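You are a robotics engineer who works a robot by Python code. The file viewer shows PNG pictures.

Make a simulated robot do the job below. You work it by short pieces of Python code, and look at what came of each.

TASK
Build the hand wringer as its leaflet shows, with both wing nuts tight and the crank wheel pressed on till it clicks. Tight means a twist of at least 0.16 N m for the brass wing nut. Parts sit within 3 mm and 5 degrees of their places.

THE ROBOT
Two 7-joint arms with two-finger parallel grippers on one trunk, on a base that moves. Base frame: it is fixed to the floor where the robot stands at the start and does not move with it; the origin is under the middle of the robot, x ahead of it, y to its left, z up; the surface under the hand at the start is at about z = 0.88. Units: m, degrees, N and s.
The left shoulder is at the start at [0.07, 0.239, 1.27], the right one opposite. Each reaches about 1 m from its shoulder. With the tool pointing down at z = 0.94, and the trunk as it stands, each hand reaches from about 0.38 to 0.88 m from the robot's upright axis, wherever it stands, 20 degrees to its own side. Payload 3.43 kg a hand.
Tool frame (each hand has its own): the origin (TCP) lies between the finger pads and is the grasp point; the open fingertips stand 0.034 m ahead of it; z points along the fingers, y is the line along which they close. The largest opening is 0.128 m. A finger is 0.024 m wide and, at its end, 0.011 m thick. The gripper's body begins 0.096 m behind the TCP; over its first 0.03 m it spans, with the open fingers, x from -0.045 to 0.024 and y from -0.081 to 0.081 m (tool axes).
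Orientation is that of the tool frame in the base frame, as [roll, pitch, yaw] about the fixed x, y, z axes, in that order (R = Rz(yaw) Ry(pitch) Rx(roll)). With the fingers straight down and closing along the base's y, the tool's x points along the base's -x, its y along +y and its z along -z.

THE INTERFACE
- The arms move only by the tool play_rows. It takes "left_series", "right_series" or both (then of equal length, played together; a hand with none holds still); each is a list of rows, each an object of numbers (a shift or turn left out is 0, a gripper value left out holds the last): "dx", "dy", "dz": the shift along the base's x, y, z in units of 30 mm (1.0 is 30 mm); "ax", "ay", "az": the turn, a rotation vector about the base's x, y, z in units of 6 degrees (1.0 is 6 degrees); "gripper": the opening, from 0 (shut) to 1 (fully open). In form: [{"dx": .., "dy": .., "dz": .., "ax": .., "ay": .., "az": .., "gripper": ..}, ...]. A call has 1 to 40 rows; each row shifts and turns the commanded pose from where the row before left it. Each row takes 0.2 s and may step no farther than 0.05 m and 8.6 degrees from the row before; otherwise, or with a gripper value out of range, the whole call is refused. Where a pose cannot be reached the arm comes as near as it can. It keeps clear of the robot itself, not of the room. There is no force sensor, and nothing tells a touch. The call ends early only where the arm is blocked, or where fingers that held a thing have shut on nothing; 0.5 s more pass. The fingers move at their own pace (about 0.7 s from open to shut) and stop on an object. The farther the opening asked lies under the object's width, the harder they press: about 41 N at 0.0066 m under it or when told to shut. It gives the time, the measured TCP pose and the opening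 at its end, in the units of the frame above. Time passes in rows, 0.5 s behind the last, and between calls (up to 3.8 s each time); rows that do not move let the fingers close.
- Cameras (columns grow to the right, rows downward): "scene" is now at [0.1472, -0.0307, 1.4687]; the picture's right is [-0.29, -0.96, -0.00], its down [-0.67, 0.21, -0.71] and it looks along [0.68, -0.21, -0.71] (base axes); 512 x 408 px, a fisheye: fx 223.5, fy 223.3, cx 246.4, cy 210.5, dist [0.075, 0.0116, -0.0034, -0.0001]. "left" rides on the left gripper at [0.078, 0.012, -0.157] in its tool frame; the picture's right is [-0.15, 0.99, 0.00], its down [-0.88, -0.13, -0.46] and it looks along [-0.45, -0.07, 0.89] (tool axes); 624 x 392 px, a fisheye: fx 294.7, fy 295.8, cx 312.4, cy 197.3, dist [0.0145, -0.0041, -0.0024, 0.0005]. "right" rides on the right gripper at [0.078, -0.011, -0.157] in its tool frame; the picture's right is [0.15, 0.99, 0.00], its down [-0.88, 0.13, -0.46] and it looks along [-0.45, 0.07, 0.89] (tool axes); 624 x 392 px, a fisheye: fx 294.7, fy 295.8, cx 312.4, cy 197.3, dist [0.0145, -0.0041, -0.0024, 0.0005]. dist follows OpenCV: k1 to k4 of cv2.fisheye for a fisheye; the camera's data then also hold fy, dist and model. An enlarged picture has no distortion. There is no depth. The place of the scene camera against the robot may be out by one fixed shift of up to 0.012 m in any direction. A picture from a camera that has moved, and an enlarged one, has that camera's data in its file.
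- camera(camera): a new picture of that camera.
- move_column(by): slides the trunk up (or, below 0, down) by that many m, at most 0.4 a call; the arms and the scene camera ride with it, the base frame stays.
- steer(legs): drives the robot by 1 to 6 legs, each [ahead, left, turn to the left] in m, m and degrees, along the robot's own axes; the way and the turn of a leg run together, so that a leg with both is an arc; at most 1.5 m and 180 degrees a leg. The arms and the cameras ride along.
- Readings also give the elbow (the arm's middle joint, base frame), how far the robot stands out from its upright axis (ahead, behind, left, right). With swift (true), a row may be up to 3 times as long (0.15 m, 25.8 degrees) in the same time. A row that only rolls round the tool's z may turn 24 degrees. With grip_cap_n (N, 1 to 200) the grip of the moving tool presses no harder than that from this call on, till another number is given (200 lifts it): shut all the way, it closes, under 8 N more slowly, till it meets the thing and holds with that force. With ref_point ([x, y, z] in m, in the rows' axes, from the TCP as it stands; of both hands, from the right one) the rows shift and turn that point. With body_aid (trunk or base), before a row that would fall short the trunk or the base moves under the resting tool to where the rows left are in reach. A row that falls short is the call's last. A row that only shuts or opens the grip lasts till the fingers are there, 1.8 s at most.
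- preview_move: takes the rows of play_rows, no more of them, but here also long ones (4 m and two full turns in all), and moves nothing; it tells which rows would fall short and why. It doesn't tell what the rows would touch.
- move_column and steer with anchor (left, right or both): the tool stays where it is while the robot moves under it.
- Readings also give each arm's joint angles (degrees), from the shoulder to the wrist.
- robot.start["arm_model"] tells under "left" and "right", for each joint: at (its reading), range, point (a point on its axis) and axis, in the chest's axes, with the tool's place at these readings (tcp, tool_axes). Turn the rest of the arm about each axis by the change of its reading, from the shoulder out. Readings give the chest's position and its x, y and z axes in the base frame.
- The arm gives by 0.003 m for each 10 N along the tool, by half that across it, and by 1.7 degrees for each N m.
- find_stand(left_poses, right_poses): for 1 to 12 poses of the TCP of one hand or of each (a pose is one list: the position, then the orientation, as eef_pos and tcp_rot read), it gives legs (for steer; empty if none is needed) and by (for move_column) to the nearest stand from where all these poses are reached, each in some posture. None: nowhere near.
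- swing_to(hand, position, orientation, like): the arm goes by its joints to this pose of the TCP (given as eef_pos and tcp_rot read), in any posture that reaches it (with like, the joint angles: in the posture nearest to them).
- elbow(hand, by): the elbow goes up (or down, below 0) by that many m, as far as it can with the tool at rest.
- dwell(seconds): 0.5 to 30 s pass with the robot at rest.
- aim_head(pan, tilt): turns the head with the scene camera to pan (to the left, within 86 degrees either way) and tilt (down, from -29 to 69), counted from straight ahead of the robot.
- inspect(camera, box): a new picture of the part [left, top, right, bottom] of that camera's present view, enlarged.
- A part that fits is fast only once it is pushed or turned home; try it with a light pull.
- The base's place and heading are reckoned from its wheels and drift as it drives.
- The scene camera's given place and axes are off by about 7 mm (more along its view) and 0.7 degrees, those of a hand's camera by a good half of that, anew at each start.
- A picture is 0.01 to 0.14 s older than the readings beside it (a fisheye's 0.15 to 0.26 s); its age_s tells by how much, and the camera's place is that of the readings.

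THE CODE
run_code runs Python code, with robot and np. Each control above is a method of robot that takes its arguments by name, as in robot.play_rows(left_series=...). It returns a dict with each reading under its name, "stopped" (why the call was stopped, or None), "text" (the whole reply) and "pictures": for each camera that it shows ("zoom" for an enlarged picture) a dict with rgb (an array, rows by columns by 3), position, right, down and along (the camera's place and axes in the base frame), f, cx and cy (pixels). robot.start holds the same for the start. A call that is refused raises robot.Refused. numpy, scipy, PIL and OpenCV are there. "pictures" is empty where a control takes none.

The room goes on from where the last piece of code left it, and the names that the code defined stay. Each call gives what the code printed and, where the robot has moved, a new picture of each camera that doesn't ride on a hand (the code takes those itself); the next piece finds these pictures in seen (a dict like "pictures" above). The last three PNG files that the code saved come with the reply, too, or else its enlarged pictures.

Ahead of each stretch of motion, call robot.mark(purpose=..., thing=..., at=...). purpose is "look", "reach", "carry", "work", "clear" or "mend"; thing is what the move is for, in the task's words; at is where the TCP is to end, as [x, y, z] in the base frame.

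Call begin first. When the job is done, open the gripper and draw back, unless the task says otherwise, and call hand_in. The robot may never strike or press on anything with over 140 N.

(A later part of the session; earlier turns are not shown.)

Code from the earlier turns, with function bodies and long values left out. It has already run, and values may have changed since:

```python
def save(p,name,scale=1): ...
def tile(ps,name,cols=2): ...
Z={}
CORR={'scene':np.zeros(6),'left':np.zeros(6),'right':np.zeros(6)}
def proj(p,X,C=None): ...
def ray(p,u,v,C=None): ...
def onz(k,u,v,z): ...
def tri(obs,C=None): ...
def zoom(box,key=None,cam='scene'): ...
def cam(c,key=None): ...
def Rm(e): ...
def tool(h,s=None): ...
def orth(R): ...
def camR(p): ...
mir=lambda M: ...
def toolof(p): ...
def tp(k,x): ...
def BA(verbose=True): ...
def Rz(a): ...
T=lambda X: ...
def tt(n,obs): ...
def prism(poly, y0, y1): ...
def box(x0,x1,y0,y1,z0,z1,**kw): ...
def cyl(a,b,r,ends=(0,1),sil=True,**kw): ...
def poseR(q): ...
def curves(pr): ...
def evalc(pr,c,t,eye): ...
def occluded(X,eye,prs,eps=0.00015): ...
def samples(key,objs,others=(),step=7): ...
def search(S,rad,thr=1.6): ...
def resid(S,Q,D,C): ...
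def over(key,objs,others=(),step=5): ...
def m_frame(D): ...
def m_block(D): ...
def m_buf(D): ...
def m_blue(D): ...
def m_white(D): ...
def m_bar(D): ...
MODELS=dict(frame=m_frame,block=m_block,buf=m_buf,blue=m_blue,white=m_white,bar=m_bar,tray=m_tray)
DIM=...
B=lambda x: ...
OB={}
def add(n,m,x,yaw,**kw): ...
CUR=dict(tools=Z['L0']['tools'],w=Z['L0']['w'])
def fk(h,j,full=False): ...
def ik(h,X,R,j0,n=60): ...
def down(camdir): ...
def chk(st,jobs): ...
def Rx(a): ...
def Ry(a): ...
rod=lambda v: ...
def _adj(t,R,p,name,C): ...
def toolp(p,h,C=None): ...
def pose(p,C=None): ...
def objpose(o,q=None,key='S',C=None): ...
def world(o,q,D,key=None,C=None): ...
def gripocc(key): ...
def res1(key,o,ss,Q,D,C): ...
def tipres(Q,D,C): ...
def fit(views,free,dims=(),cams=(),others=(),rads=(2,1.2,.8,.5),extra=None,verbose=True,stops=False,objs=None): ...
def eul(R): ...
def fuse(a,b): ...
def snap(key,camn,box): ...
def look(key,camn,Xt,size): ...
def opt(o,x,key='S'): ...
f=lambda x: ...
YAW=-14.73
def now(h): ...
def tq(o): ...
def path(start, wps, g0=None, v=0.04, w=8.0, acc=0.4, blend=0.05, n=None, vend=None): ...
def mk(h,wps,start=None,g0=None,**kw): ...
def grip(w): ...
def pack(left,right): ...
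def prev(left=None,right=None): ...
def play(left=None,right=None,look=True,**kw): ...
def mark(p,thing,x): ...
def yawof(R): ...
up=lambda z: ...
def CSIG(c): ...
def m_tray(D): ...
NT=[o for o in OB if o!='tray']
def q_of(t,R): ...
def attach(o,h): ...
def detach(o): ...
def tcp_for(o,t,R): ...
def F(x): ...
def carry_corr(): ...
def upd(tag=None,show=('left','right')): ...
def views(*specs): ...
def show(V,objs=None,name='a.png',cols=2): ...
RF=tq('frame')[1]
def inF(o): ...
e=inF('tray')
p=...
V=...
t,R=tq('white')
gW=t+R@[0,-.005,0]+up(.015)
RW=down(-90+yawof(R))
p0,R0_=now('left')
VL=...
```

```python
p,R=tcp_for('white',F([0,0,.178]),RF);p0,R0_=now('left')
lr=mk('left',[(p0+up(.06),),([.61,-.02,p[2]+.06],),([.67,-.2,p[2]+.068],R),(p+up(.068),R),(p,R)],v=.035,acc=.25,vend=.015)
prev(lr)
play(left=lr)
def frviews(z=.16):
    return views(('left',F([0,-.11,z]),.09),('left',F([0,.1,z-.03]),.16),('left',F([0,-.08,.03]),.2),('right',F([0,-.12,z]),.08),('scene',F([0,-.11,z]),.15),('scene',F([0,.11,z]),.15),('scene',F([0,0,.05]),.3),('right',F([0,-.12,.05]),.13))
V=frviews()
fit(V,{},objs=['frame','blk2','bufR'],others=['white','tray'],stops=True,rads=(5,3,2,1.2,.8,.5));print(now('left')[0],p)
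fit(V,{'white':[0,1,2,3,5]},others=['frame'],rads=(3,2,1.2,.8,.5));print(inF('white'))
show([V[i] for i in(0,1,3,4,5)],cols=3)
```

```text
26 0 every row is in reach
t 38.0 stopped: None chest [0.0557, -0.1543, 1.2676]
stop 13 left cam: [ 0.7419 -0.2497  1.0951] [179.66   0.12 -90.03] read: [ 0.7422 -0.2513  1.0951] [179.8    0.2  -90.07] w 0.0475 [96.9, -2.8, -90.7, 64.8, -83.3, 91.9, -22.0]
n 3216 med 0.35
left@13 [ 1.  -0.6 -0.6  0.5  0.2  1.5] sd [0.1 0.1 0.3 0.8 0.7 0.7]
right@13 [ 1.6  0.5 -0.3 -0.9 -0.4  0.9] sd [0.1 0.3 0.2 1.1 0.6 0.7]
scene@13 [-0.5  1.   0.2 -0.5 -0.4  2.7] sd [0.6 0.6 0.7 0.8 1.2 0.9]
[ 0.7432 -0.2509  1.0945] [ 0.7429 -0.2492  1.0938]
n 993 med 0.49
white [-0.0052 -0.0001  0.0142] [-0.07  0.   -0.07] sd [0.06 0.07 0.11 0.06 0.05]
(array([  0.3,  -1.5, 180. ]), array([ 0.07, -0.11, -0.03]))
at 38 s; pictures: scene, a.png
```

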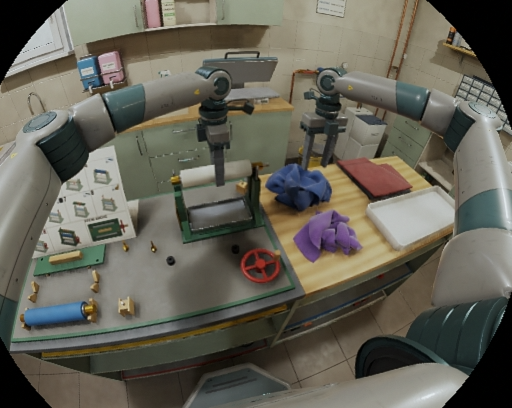

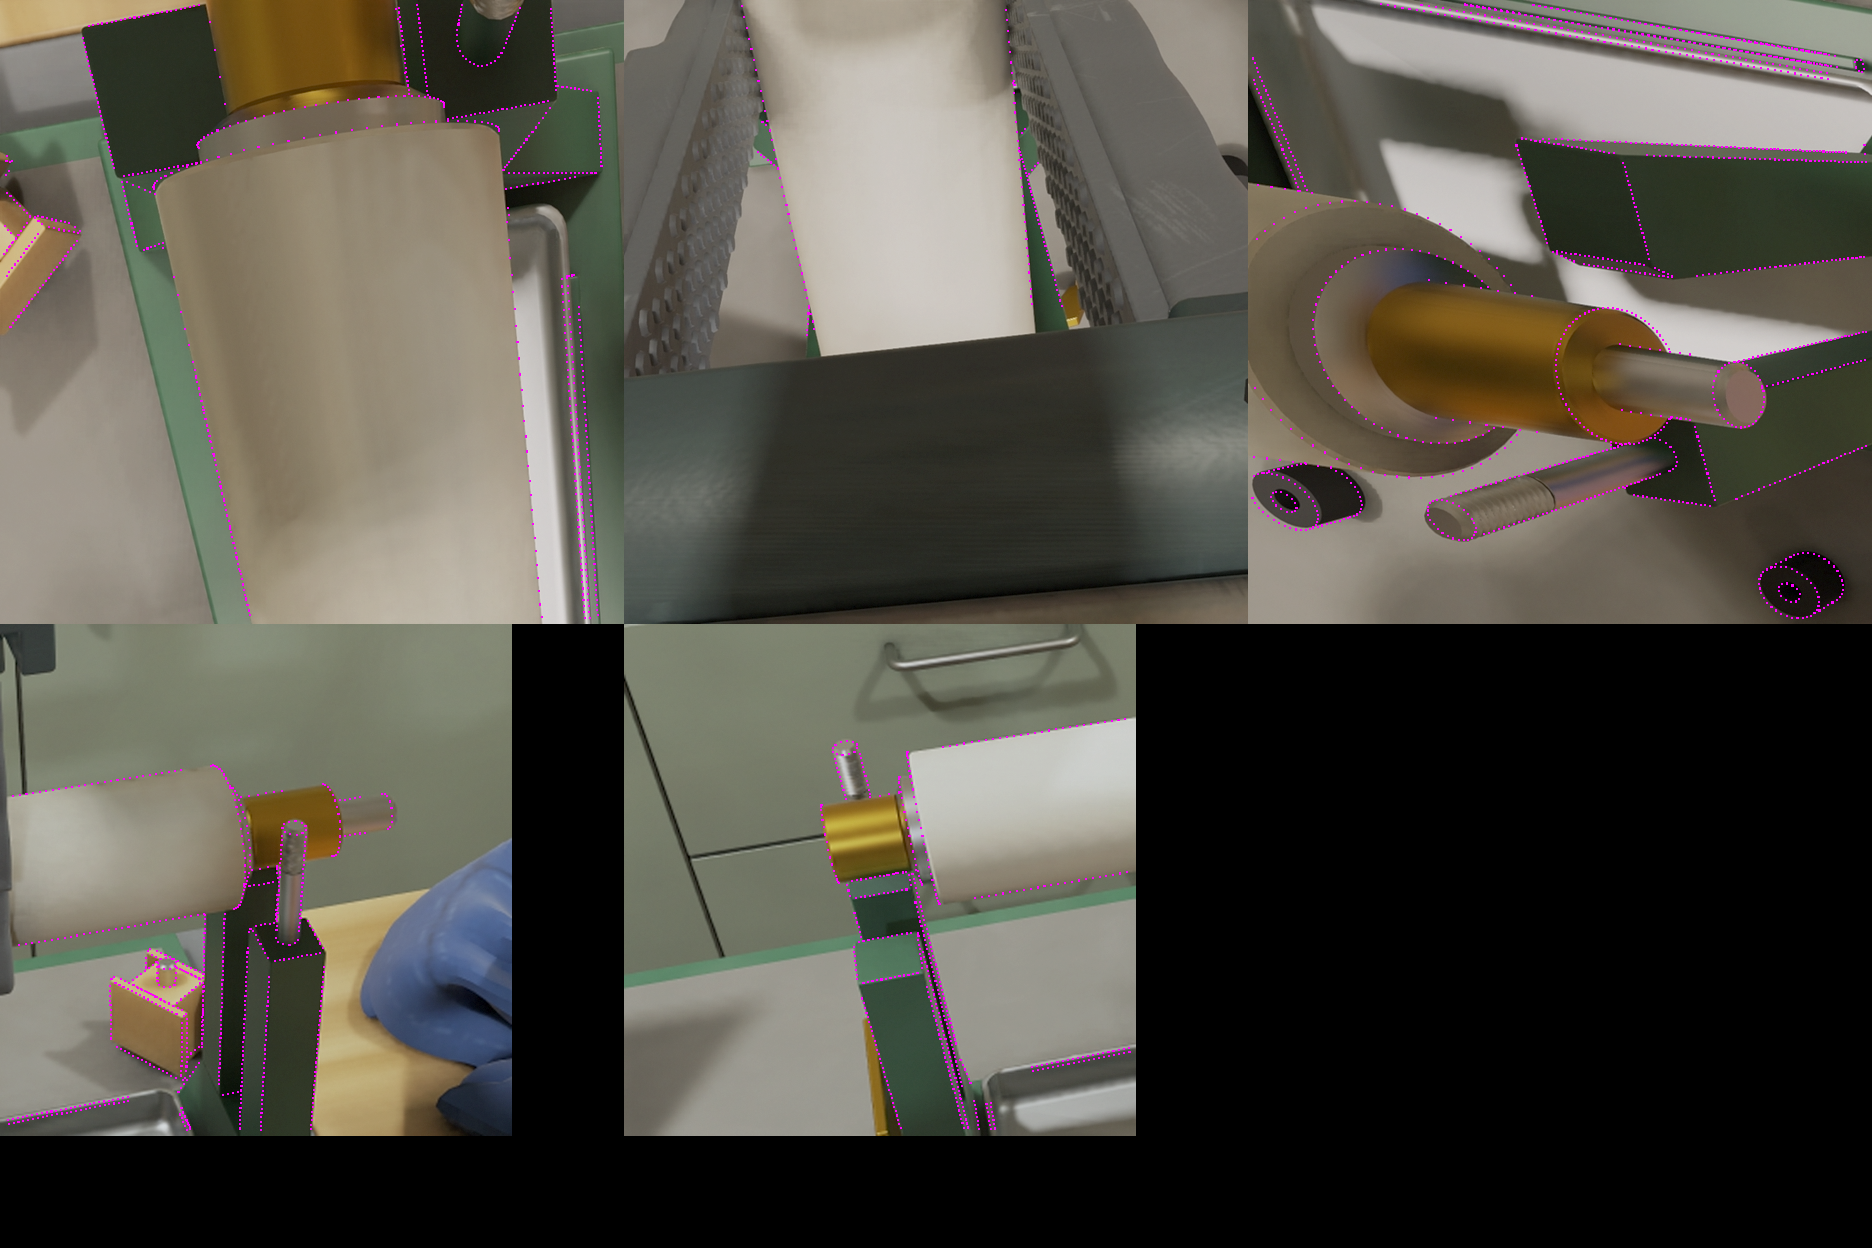

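```python
p,R=tcp_for('white',F([0,0,.135]),RF)
play(left=mk('left',[(p+up(.036),R),(p,R)],v=.008))
def chkroll(o,z,oth):
    V=frviews(z)
    fit(V,{},objs=['frame','blk2','bufR'],others=[o,'tray']+oth,stops=True,rads=(2,1.2,.8,.5));print(now('left')[0])
    fit(V,{o:[0,1,2,3,5]},others=['frame']+oth,rads=(3,2,1.2,.8,.5));print(inF(o))
    show([V[i] for i in(0,3,4,5)],cols=2);return V
V=chkroll('white',.135,[])
```

```text
t 40.2 stopped: None chest [0.0555, -0.1547, 1.2676]
stop 14 left cam: [ 0.7413 -0.2493  1.0497] [-180.     -0.13  -90.09] read: [ 0.7414 -0.249   1.0518] [-180.     -0.2   -90.07] w 0.0475 [93.7, -2.1, -92.5, 66.6, -85.7, 88.6, -21.2]
n 3155 med 0.4
left@14 [0.9 0.3 0.6 3.6 0.6 1.9] sd [0.1 0.1 0.2 0.7 0.7 0.7]
right@14 [ 1.6  1.  -0.5 -1.6 -0.8  0.6] sd [0.2 0.3 0.2 1.2 0.5 0.9]
scene@14 [-0.5  1.2  0.1 -0.8 -0.5  2.7] sd [0.8 0.8 0.8 0.9 1.6 1.1]
[ 0.7421 -0.2486  1.0514]
n 953 med 0.37
white [-0.0053 -0.0002  0.0145] [-0.15  0.   -0.04] sd [0.07 0.07 0.11 0.07 0.04]
(array([ -0.6,   0.8, 136.6]), array([-0.17, -0.31, -0.  ]))
at 40 s; pictures: scene, a.png
```

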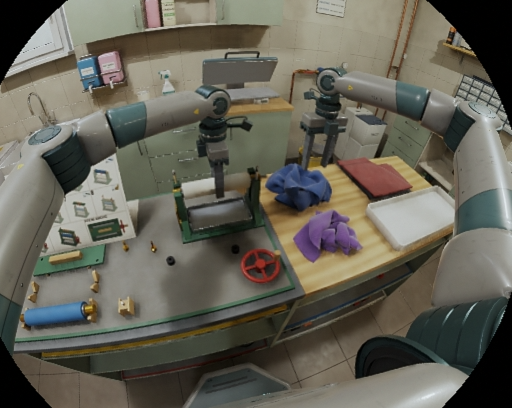

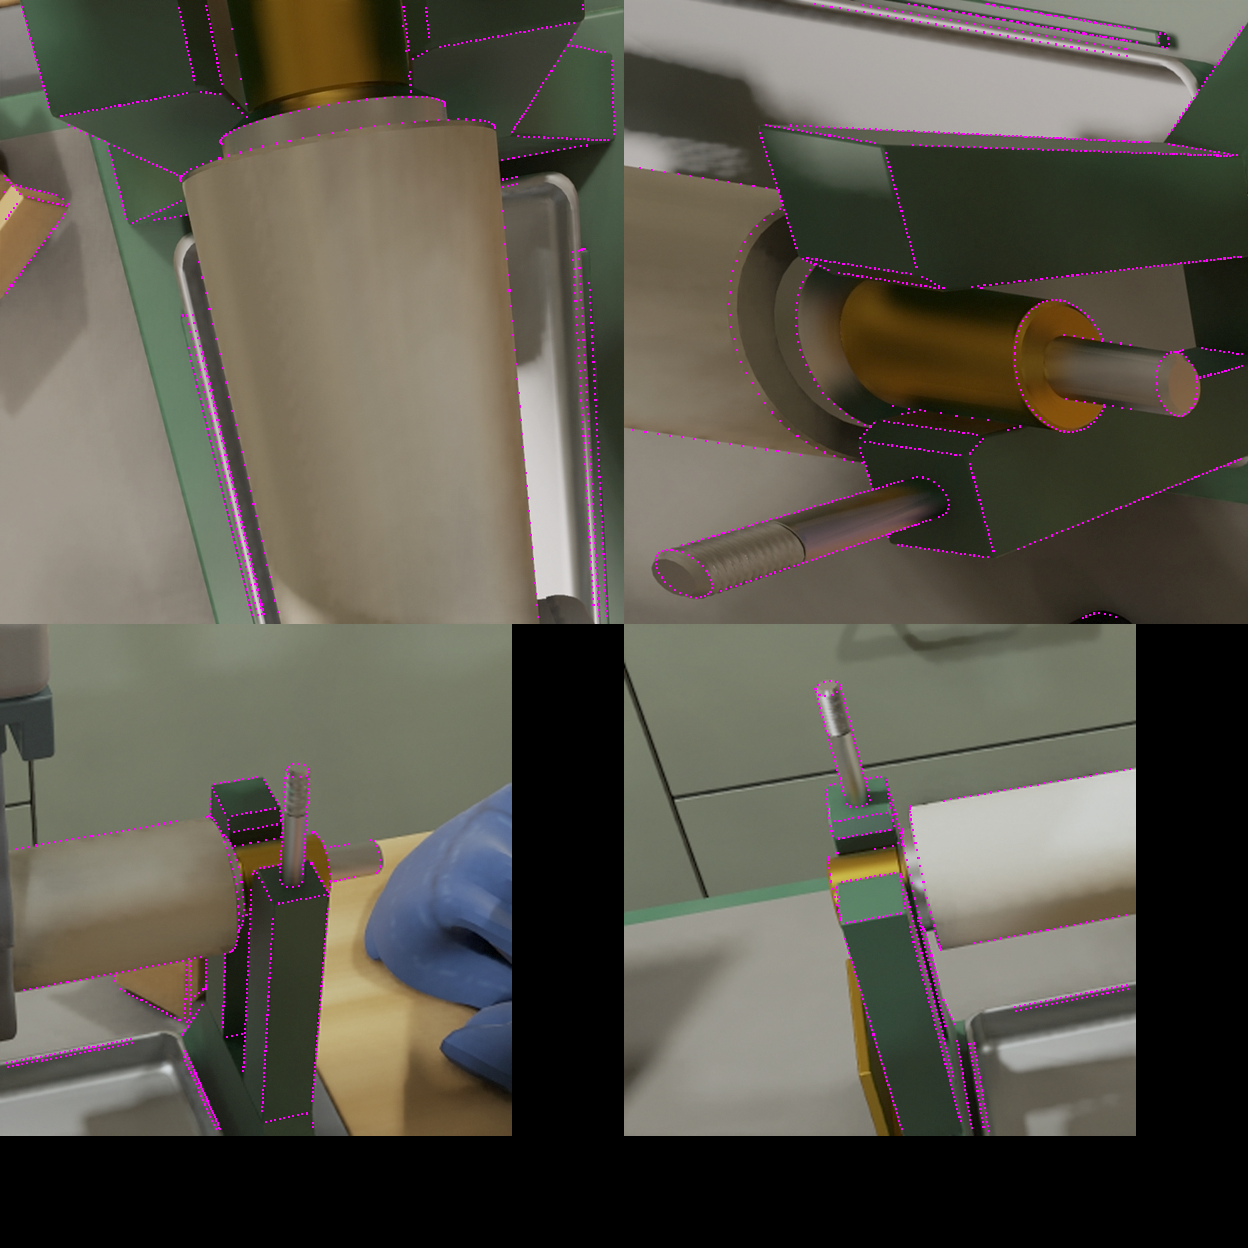

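```python
p0,R0_=now('left')
p=p0+[.0004,-.0005,.0615-.1366]
play(left=mk('left',[(p,R0_)],v=.015,vend=.005))
V=chkroll('white',.075,[])
```

```text
t 42.5 stopped: None chest [0.0546, -0.1534, 1.2683]
stop 15 left cam: [ 0.7425 -0.2491  0.9769] [179.99   0.14 -89.94] read: [ 0.741  -0.2486  0.9773] [179.9    0.   -90.17] w 0.0475 [88.1, -2.7, -95.7, 65.6, -89.6, 83.9, -21.4]
n 3277 med 0.44
left@15 [ 0.1  0.3 -0.4 -1.8  1.   2.9] sd [0.1 0.1 0.4 1.5 1.4 1. ]
right@15 [ 1.6  0.6 -0.2 -1.7 -0.2  0.4] sd [0.2 0.3 0.3 1.1 0.6 0.8]
scene@15 [ 0.   0.9 -0.3 -0.3 -0.6  2.3] sd [0.7 0.6 0.7 0.7 1.2 0.9]
[ 0.7417 -0.2485  0.9767]
n 886 med 0.49
white [-0.0054 -0.0001  0.0137] [0.26 0.   0.01] sd [0.08 0.08 0.14 0.09 0.05]
(array([-1.1,  1. , 62.6]), array([ 0.16, -0.32,  0.13]))
at 43 s; pictures: scene, a.png
```

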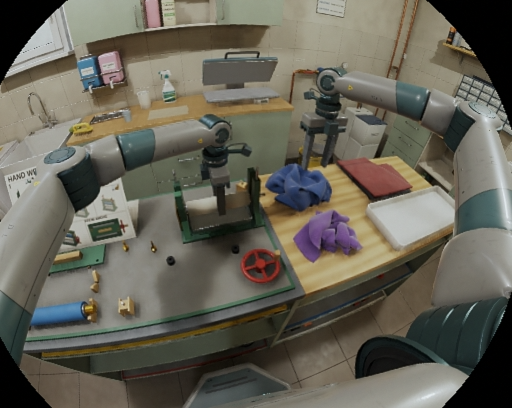

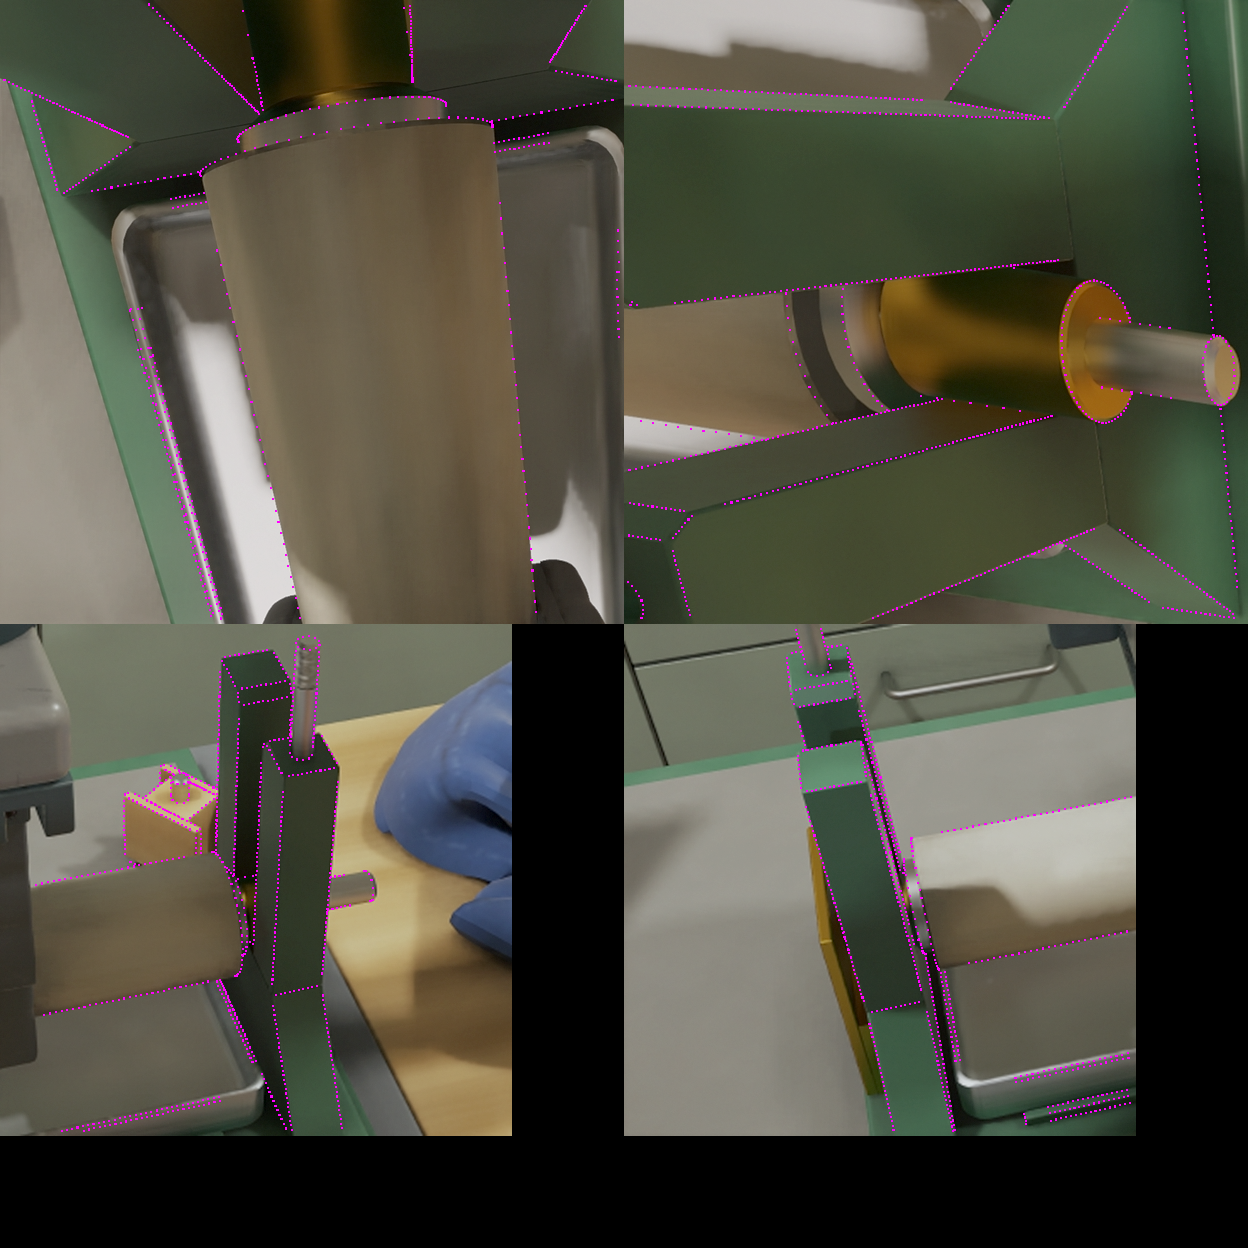

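```python
detach('white')
p0,R0_=now('left');t,R=tq('blue');gB=t+up(.015);RB=down(-90+yawof(R))
mark('clear','white lower roller',p0+up(.08))
play(left=grip(.074),look=False)
mark('reach','blue upper roller',gB)
lr=mk('left',[(p0+up(.09),),([.58,-.235,1.075],),(gB+[0,-.02,.13],RB),(gB+up(.055),RB)],v=.045,blend=.06)
prev(lr);play(left=lr)
CORR['left@'+CUR['stop']]=CORR['left@11'].copy()
VL=views(('left',[.5,.19,.91],.12),('left',[.68,.2,.91],.14),('left',[.55,.38,.9],.18))
fit(VL,{},objs=['blue','bar'],stops=True,rads=(3,2,1.2,.8,.5));print(now('left')[0],gB+up(.055))
V=views(('right',F([0,-.13,.06]),.1),('right',F([0,-.12,.15]),.08),('scene',F([0,-.11,.09]),.2),('scene',F([0,.11,.09]),.2))
fit(V,{'white':[0,1,2,3,5]},objs=['frame','white','blk2'],others=['tray'],stops=True);print(inF('white'))
show(VL+V[:1])
```

```text
t 43.2 stopped: None chest [0.0546, -0.1535, 1.2682]
20 0 every row is in reach
t 48.6 stopped: None chest [0.0537, -0.1503, 1.267]
stop 16 left cam: [0.4989 0.2839 0.9809] [179.91  -0.24 -90.16] read: [0.4979 0.2831 0.9816] [179.8   -0.5  -90.17] w 0.0744 [89.0, 80.8, -97.8, 131.4, -95.8, 83.2, -38.9]
n 445 med 0.5
left@16 [0.2 1.4 0.6 1.3 1.1 1.9] sd [0.2 0.2 0.3 2.1 2.2 0.9]
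[0.4982 0.2849 0.9819] [0.4981 0.284  0.9836]
n 2335 med 0.38
white [ 0.7425 -0.2429  0.9624] [ -0.1   -0.32 -14.85] sd [0.11 0.17 0.2  0.12 0.07]
right@16 [ 1.7  0.8  0.5  0.8 -1.3  1. ] sd [0.1 0.2 0.2 0.9 0.6 0.7]
scene@16 [-0.1  1.2  0.1 -1.  -0.2  3.1] sd [0.8 0.8 0.8 0.9 1.4 1.1]
(array([-0.4,  1.3, 62.1]), array([-0.1 , -0.32, -0.12]))
at 49 s; pictures: scene, a.png
```

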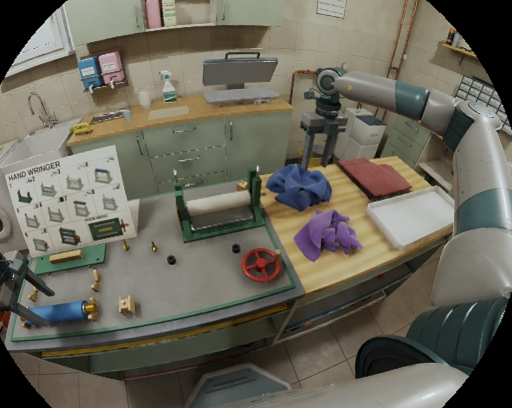

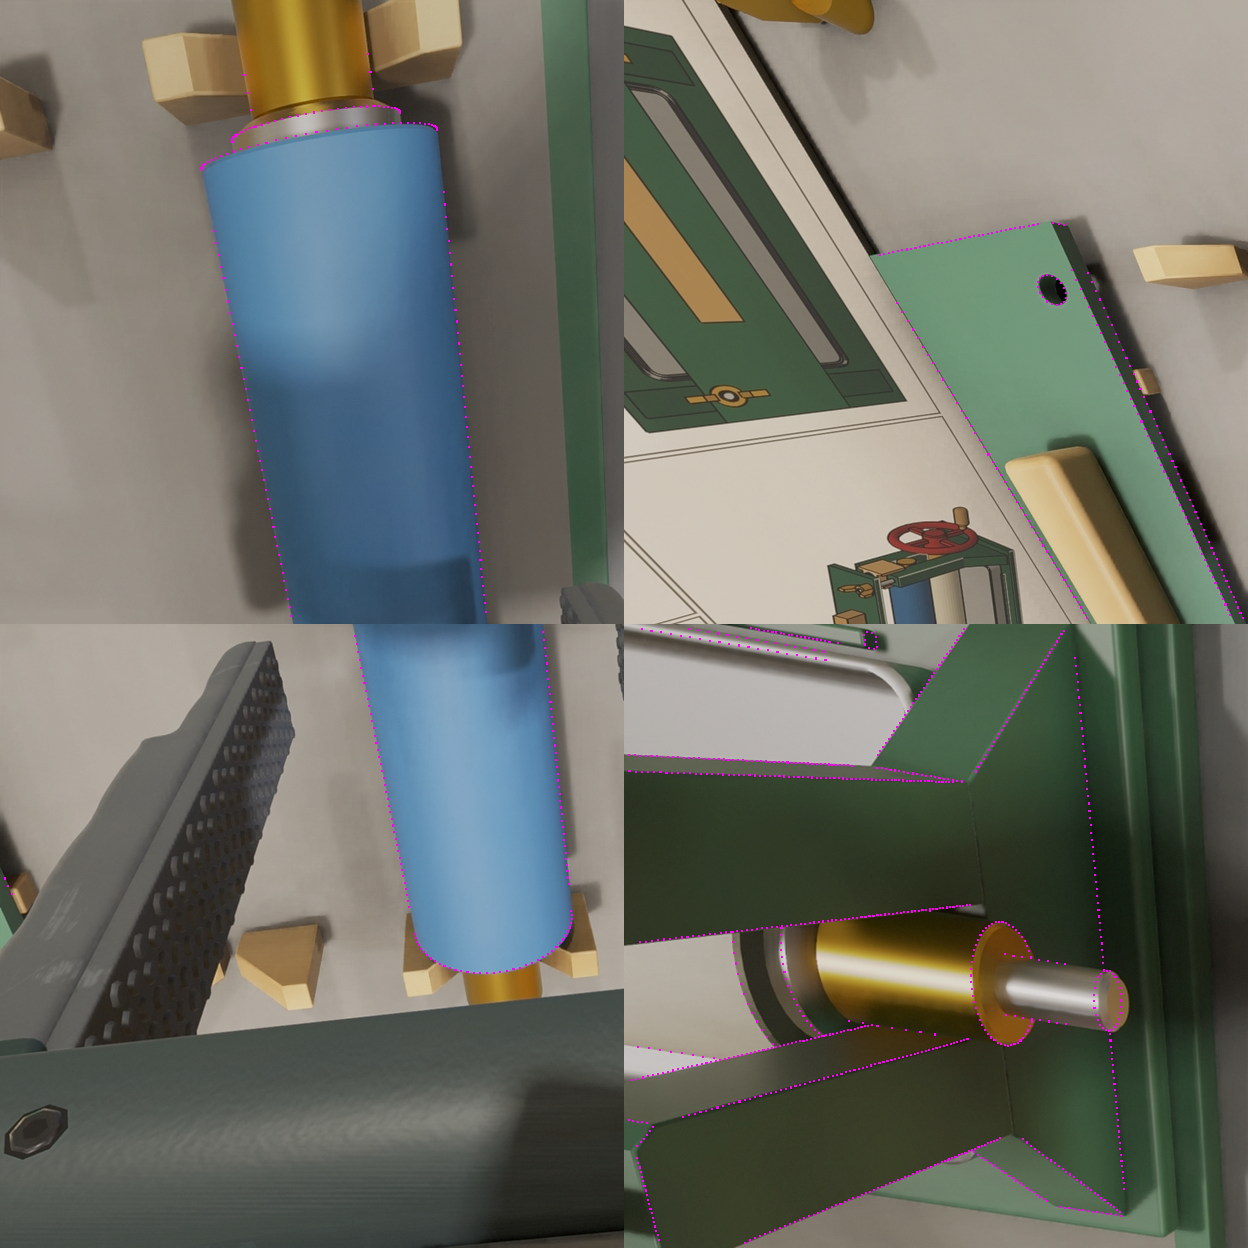

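```python
play(left=mk('left',[(gB,RB)],v=.03,vend=.012)+grip(0))
VL=views(('left',[.498,.19,.91],.10),('left',[.68,.2,.91],.12),('left',[.5,.33,.9],.16),('left',[.68,.35,.91],.12))
fit(VL,{},objs=['blue','bar'],stops=True);print(now('left')[0],gB)
assert .045<CUR['w']['left']<.049
attach('blue','left');print(OB['blue']['q'])
mark('carry','blue upper roller',tcp_for('blue',F([0,0,.110]),RF)[0])
p,R=tcp_for('blue',F([0,0,.178]),RF);p0,R0_=now('left')
lr=mk('left',[(p0+up(.08),),([.57,-.02,p[2]+.06],),([.67,-.2,p[2]+.068],R),(p+up(.068),R),(p,R)],v=.035,acc=.2,vend=.015)
prev(lr)
play(left=lr)
CORR['left@'+CUR['stop']]=CORR['left@13'].copy()
V=chkroll('blue',.16,['white'])
```

```text
t 51.3 stopped: None chest [0.0532, -0.1502, 1.267]
stop 17 left cam: [0.4976 0.2814 0.9271] [179.93   0.22 -90.15] read: [0.4968 0.2833 0.928 ] [180.     0.1  -90.17] w 0.0471 [82.5, 79.2, -100.5, 129.8, -102.8, 77.3, -37.6]
n 425 med 0.26
left@17 [0.9 0.8 0.2 0.3 0.  2. ] sd [0.1 0.1 0.4 1.8 2.1 1.1]
[0.4979 0.2834 0.9278] [0.4981 0.284  0.9286]
[-0.0006 -0.0002  0.0142  0.      0.      0.    ]
28 0 every row is in reach
t 58.0 stopped: None chest [0.0542, -0.1539, 1.2684]
stop 18 left cam: [ 0.7432 -0.2458  1.0927] [-179.97    0.22  -90.2 ] read: [ 0.7428 -0.2451  1.0926] [180.     0.1  -90.17] w 0.0471 [97.9, -2.2, -92.7, 65.7, -81.8, 90.4, -22.2]
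n 3008 med 0.39
left@18 [ 0.6 -0.9 -0.6  0.5 -1.6  1.3] sd [0.1 0.1 0.3 0.9 0.9 0.7]
right@18 [ 1.4  0.4 -0.1 -0.8 -0.6 -0.5] sd [0.1 0.3 0.2 1.1 0.6 0.7]
scene@18 [-0.4  1.1  0.1 -0.5 -0.4  2.7] sd [0.7 0.7 0.7 0.8 1.3 1. ]
[ 0.7438 -0.2461  1.0921]
n 896 med 0.45
blue [-0.0008 -0.0001  0.0135] [0.   0.   0.04] sd [0.06 0.08 0.1  0.07 0.05]
(array([  1.1,  -1.1, 178.3]), array([ 0.04, -0.14, -0.06]))
at 58 s; pictures: scene, a.png
```

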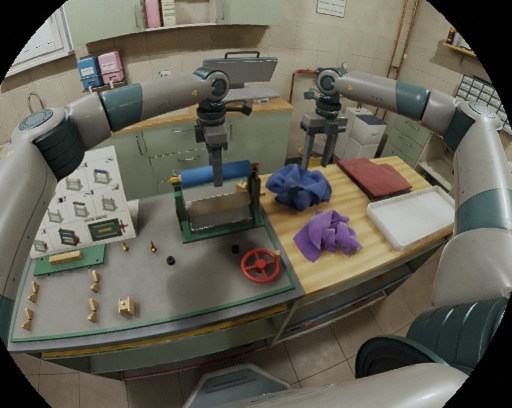

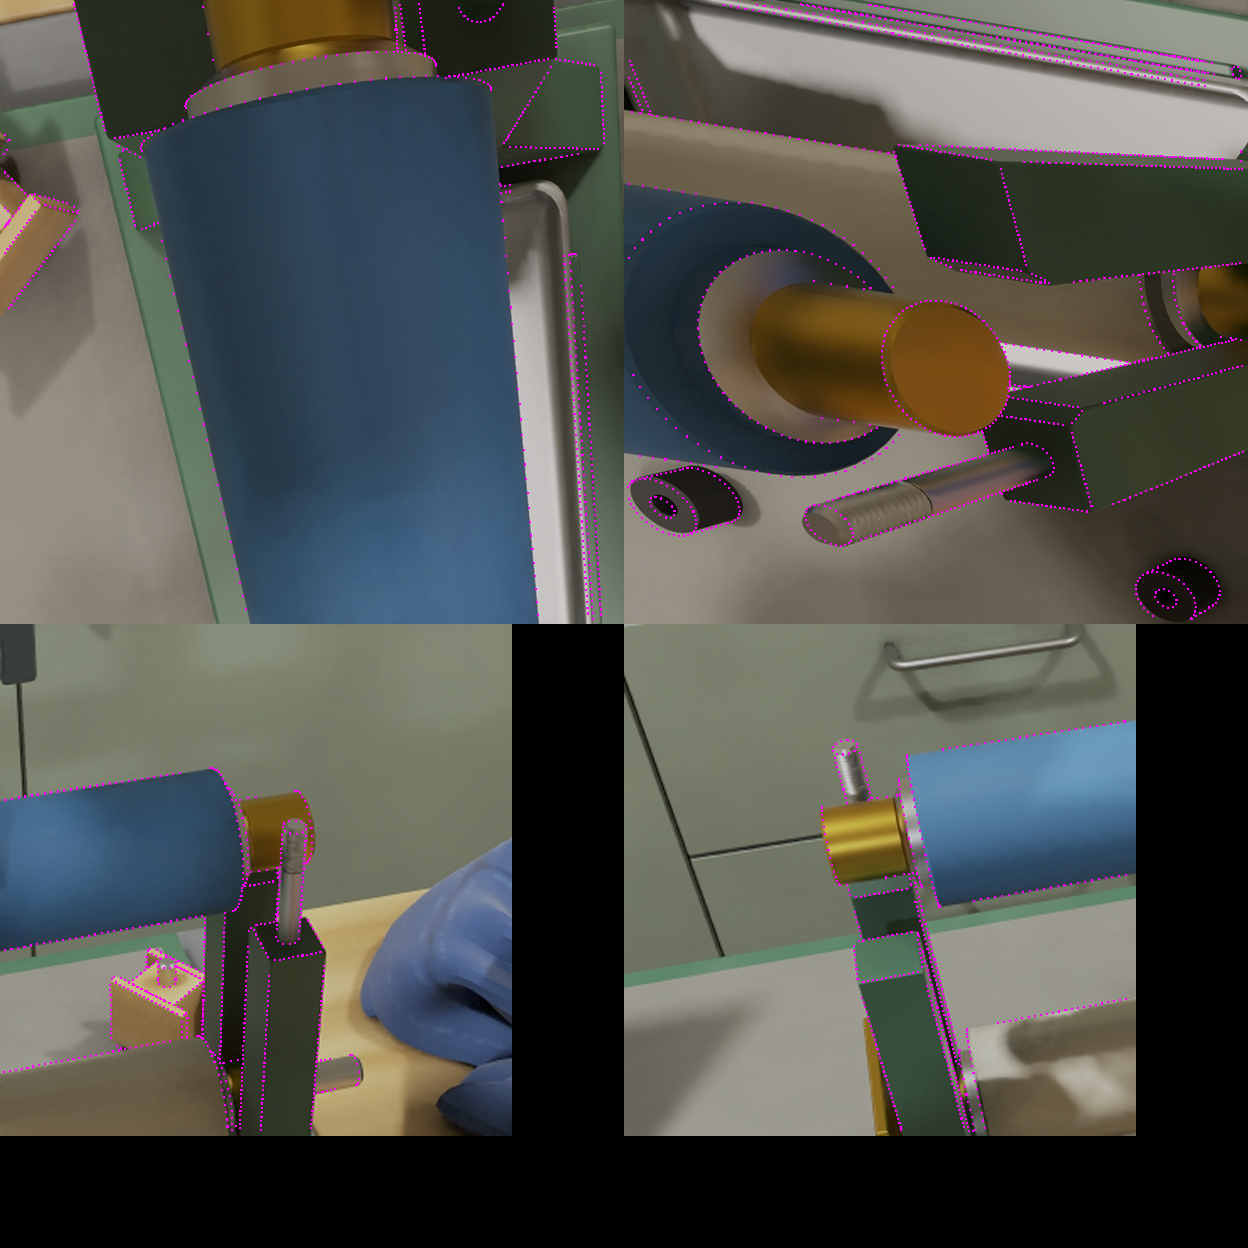

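```python
p0,R0_=now('left')
p=p0+[-.0004,.0003,.109-.1783]
play(left=mk('left',[(p+up(.06),),(p,R0_)],v=.01,vend=.005))
V=chkroll('blue',.115,['white'])
```

```text
t 60.6 stopped: None chest [0.0541, -0.1538, 1.2684]
stop 19 left cam: [ 0.7437 -0.2451  1.0254] [-179.96    0.09  -90.2 ] read: [ 0.7427 -0.2448  1.0256] [180.     0.   -90.17] w 0.0471 [92.8, -1.9, -95.5, 66.9, -85.5, 85.8, -21.3]
n 2919 med 0.45
left@19 [-0.3  0.6 -0.8 -0.5 -1.6  1.6] sd [0.1 0.1 0.3 1.1 1.1 0.8]
right@19 [ 1.6  0.7  0.1 -2.6 -0.4 -0.4] sd [0.2 0.3 0.2 1.2 0.6 0.9]
scene@19 [-0.   1.1 -0.  -0.5 -0.2  2.4] sd [1.  1.  1.  1.1 1.8 1.4]
[ 0.7427 -0.2444  1.0247]
n 840 med 0.29
blue [-0.0007 -0.0002  0.0142] [0.26 0.   0.06] sd [0.07 0.06 0.12 0.08 0.05]
(array([  0. ,   0.5, 110.2]), array([ 0.12, -0.15, -0.02]))
at 61 s; pictures: scene, a.png
```

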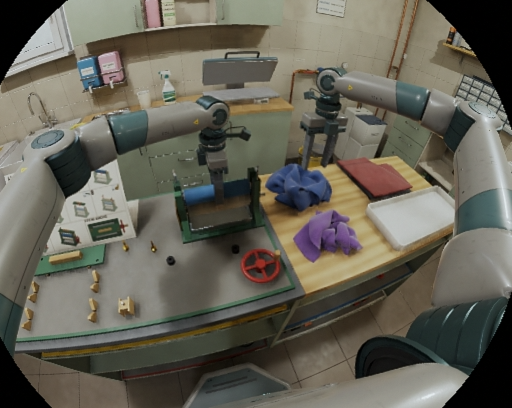

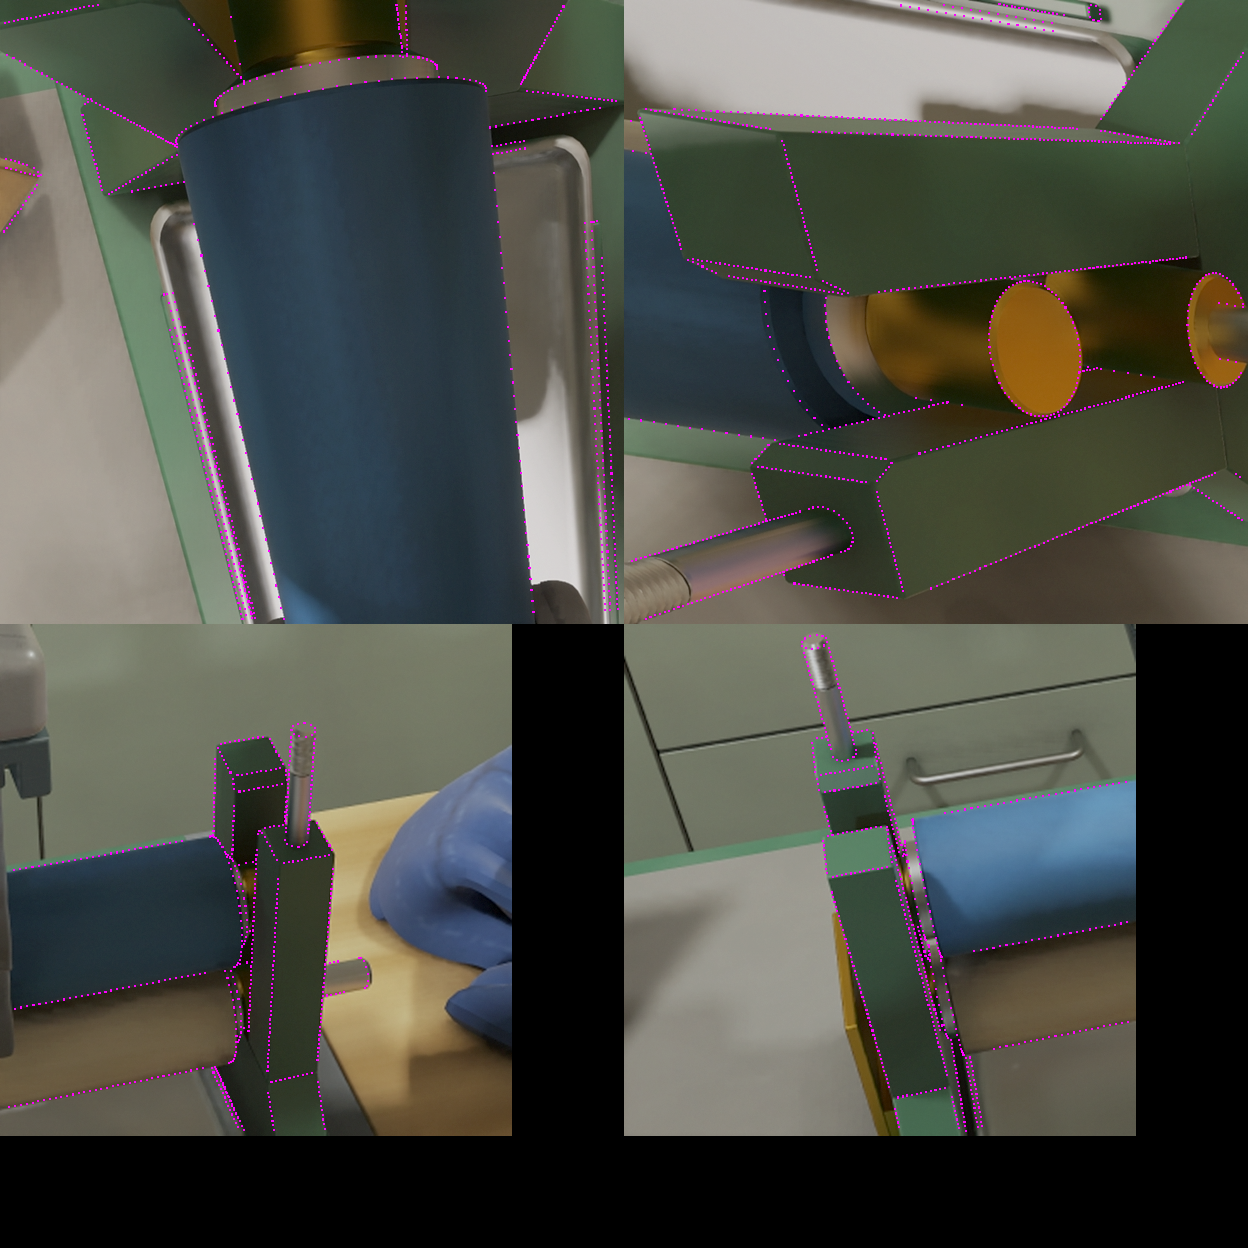

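```python
detach('blue')
p0,R0_=now('left')
t,R=tq('blk1');g1=t+up(DIM['kh']-.021+.034);R1=down(180+yawof(R))
t,R=tq('blk2');g2=t+up(DIM['kh']-.021+.034);R2=down(yawof(R))
mark('clear','blue upper roller',p0+up(.06))
play(left=grip(.07),look=False)
mark('reach','bearing blocks',g1)
lr=mk('left',[(p0+up(.075),R0_,.07),([.6,-.21,1.1],),(g1+[0.01,-.02,.12],R1,.052),(g1+up(.05),R1)],v=.045,blend=.06)
rr=mk('right',[(g2+[0,-.03,.17],R2,.052),(g2+up(.05),R2)],n=len(lr)-3)
rr=[dict(dx=0.)]*3+rr
prev(lr,rr);play(lr,rr)
CORR['left@'+CUR['stop']]=CORR['left@11'].copy()
VL=views(('left',tq('blk1')[0]+up(.02),.08),('left',[.613,-.066,.9],.06),('left',[.66,.17,.9],.1))
VR=views(('right',tq('blk2')[0]+up(.02),.08),('right',F([.05,-.08,.04]),.12),('right',F([.05,.08,.04]),.14))
show(VL+VR,cols=3)
```

```text
t 61.2 stopped: None chest [0.0544, -0.1528, 1.268]
17 17 every row is in reach
t 66.0 stopped: None chest [0.0549, -0.1513, 1.2705]
stop 20 left cam: [0.4888 0.0628 0.9894] [ 179.99    0.17 -179.94] read: [0.4881 0.0632 0.9912] [180.     0.2  179.93] w 0.0534 [86.6, 47.6, -94.8, 140.7, -97.5, 87.1, -86.3]
stop 20 right cam: [ 0.8513 -0.3582  0.9911] [179.78  -0.14  35.19] read: [ 0.8519 -0.3574  0.9916] [179.7   -0.3   35.33] w 0.0516 [94.3, 24.4, -106.9, 61.4, -79.5, 78.2, -0.1]
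at 66 s; pictures: scene, a.png
```

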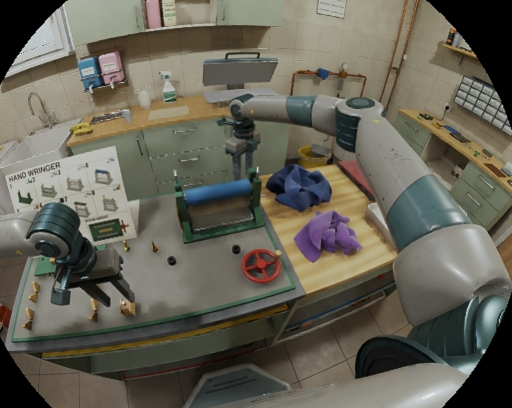

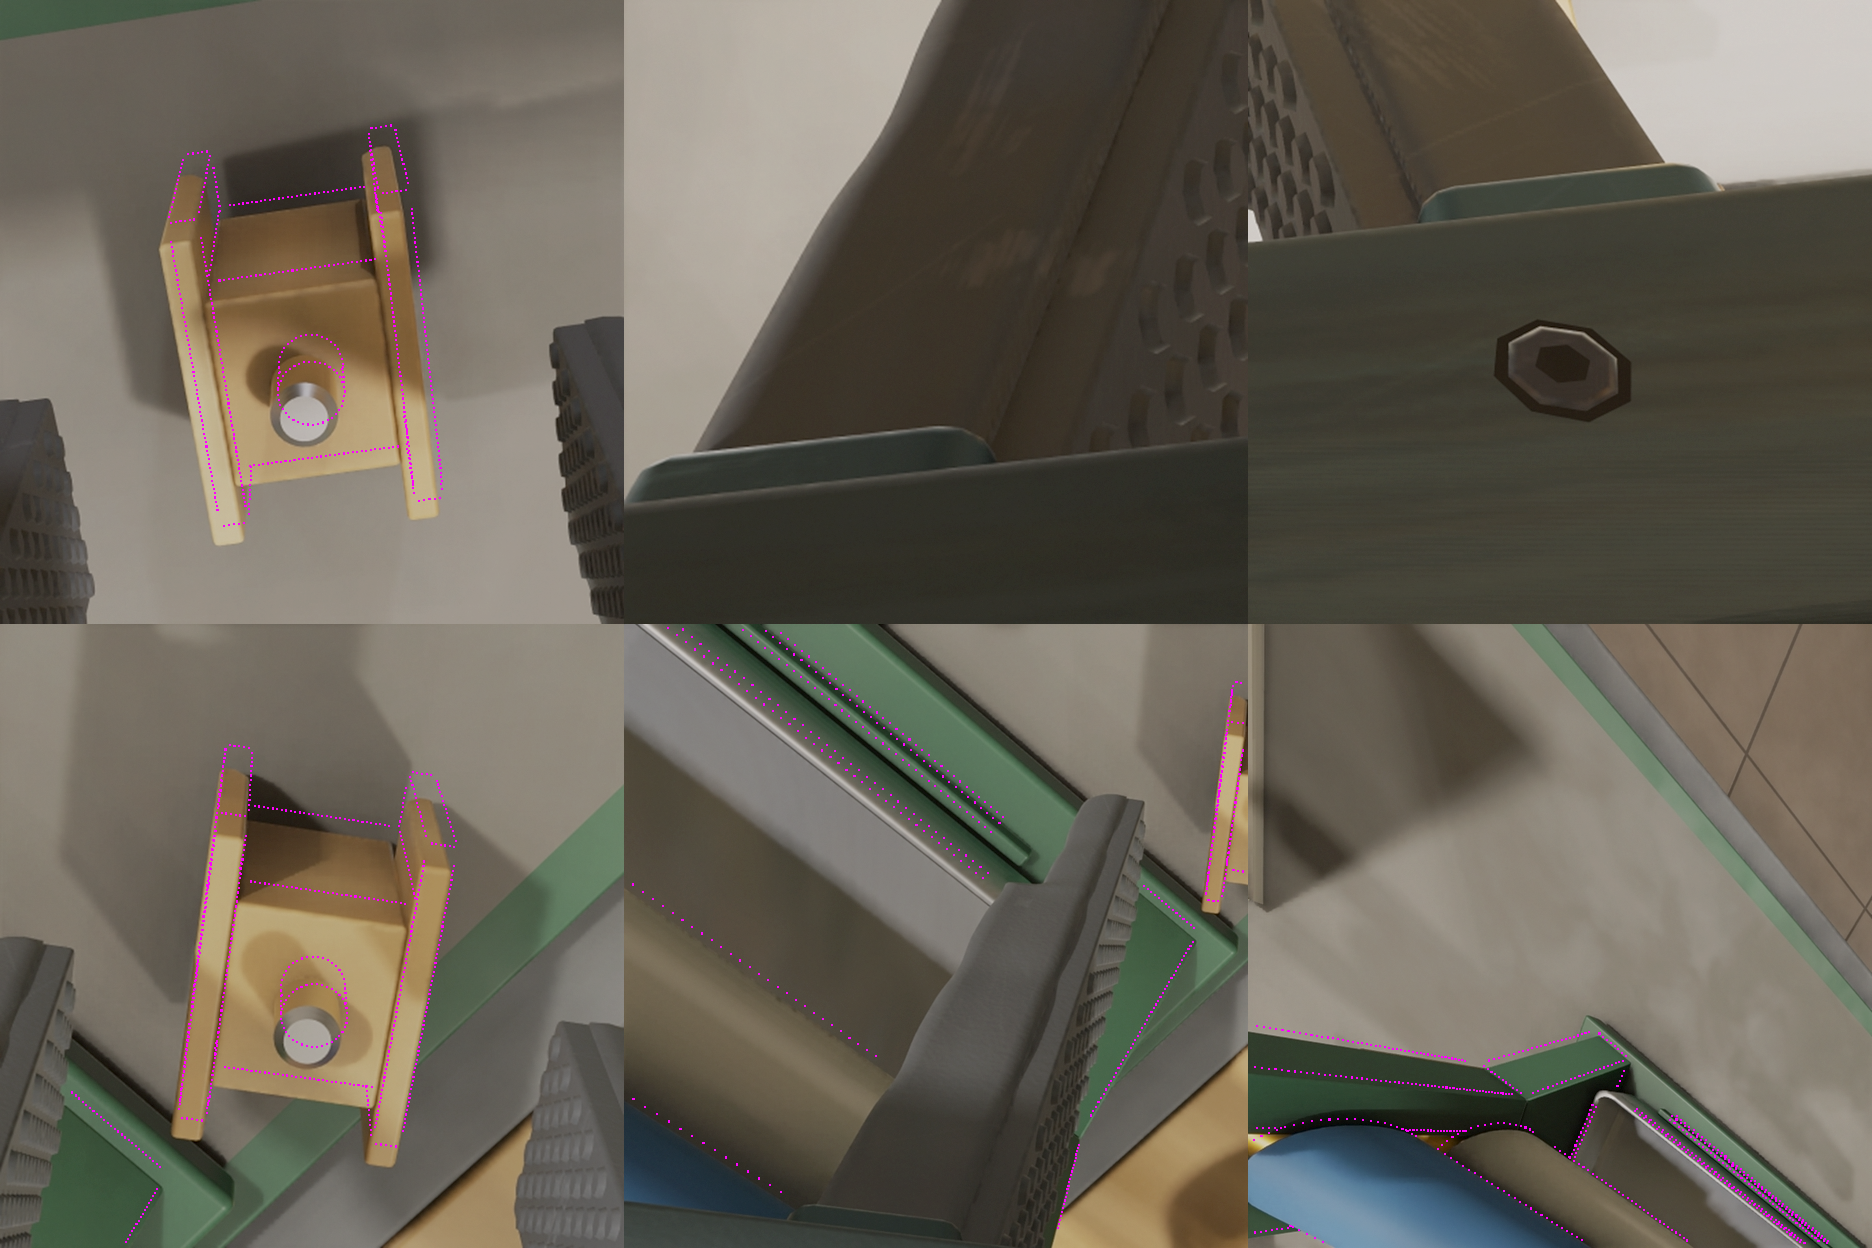

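```python
def nudge(k,u,v,X):
    p=Z[k];t,d=ray(p,u,v);Y=t+d*(X[2]-t[2])/d[2];CORR[p['cam']+'@'+p['stop']][:3]+=X-Y
def m_block(D):
    return [box(-D['kc'],D['kc'],-D['ki'],D['ki'],D['kb'],D['kh'])]+[box(-D['kf'],D['kf'],s*D['ki'],s*D['ko'],0,D['kh']) for s in(1,-1)]+[cyl([0,0,D['kh']],[0,0,D['kp']],D['kr'])]
MODELS['block']=m_block;DIM['kb']=-.003
nudge(VL[0],304,414,opt('blk1',[0,0,.0455]));nudge(VR[0],307,413,opt('blk2',[0,0,.0455]))
VS=views(('scene',tq('blk1')[0]+up(.02),.1),('scene',F([0,0,.08]),.3),('scene',[.64,0,.9],.25))
VL+=views(('left',F([-.05,.1,.05]),.16),('left',[.6,-.26,.9],.1))
fit(VL+VR+VS,{},objs=['blk1','blk2','frame','bufL','bufR'],others=list(OB),stops=True,rads=(1.5,1,.6,.4),dims=['kc','ki','ko','kf','kh','kp','kr','kb'])
print(now('left')[0],g1,now('right')[0],g2)
show([VL[0],VR[0],VR[2],VL[3]])
```

```text
n 2446 med 0.36
{'kc': 12.2, 'ki': 10.7, 'ko': 14.6, 'kf': 19.9, 'kh': 37.0, 'kp': 47.3, 'kr': 4.0, 'kb': -1.7}
left@20 [-0.5  2.4  0.7  1.3  0.2  0.7] sd [0.3 0.1 0.7 1.7 3.1 0.7]
right@20 [4.2 0.9 0.4 1.  0.1 2.6] sd [0.2 0.2 0.5 2.1 1.9 1.2]
scene@20 [1.2 0.7 0.5 0.7 1.  2. ] sd [1.1 1.3 0.9 1.5 2.  1.3]
[0.4873 0.0652 0.991 ] [0.488  0.064  0.9419] [ 0.8554 -0.3559  0.9917] [ 0.855  -0.3574  0.9412]
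at 66 s; pictures: a.png
```

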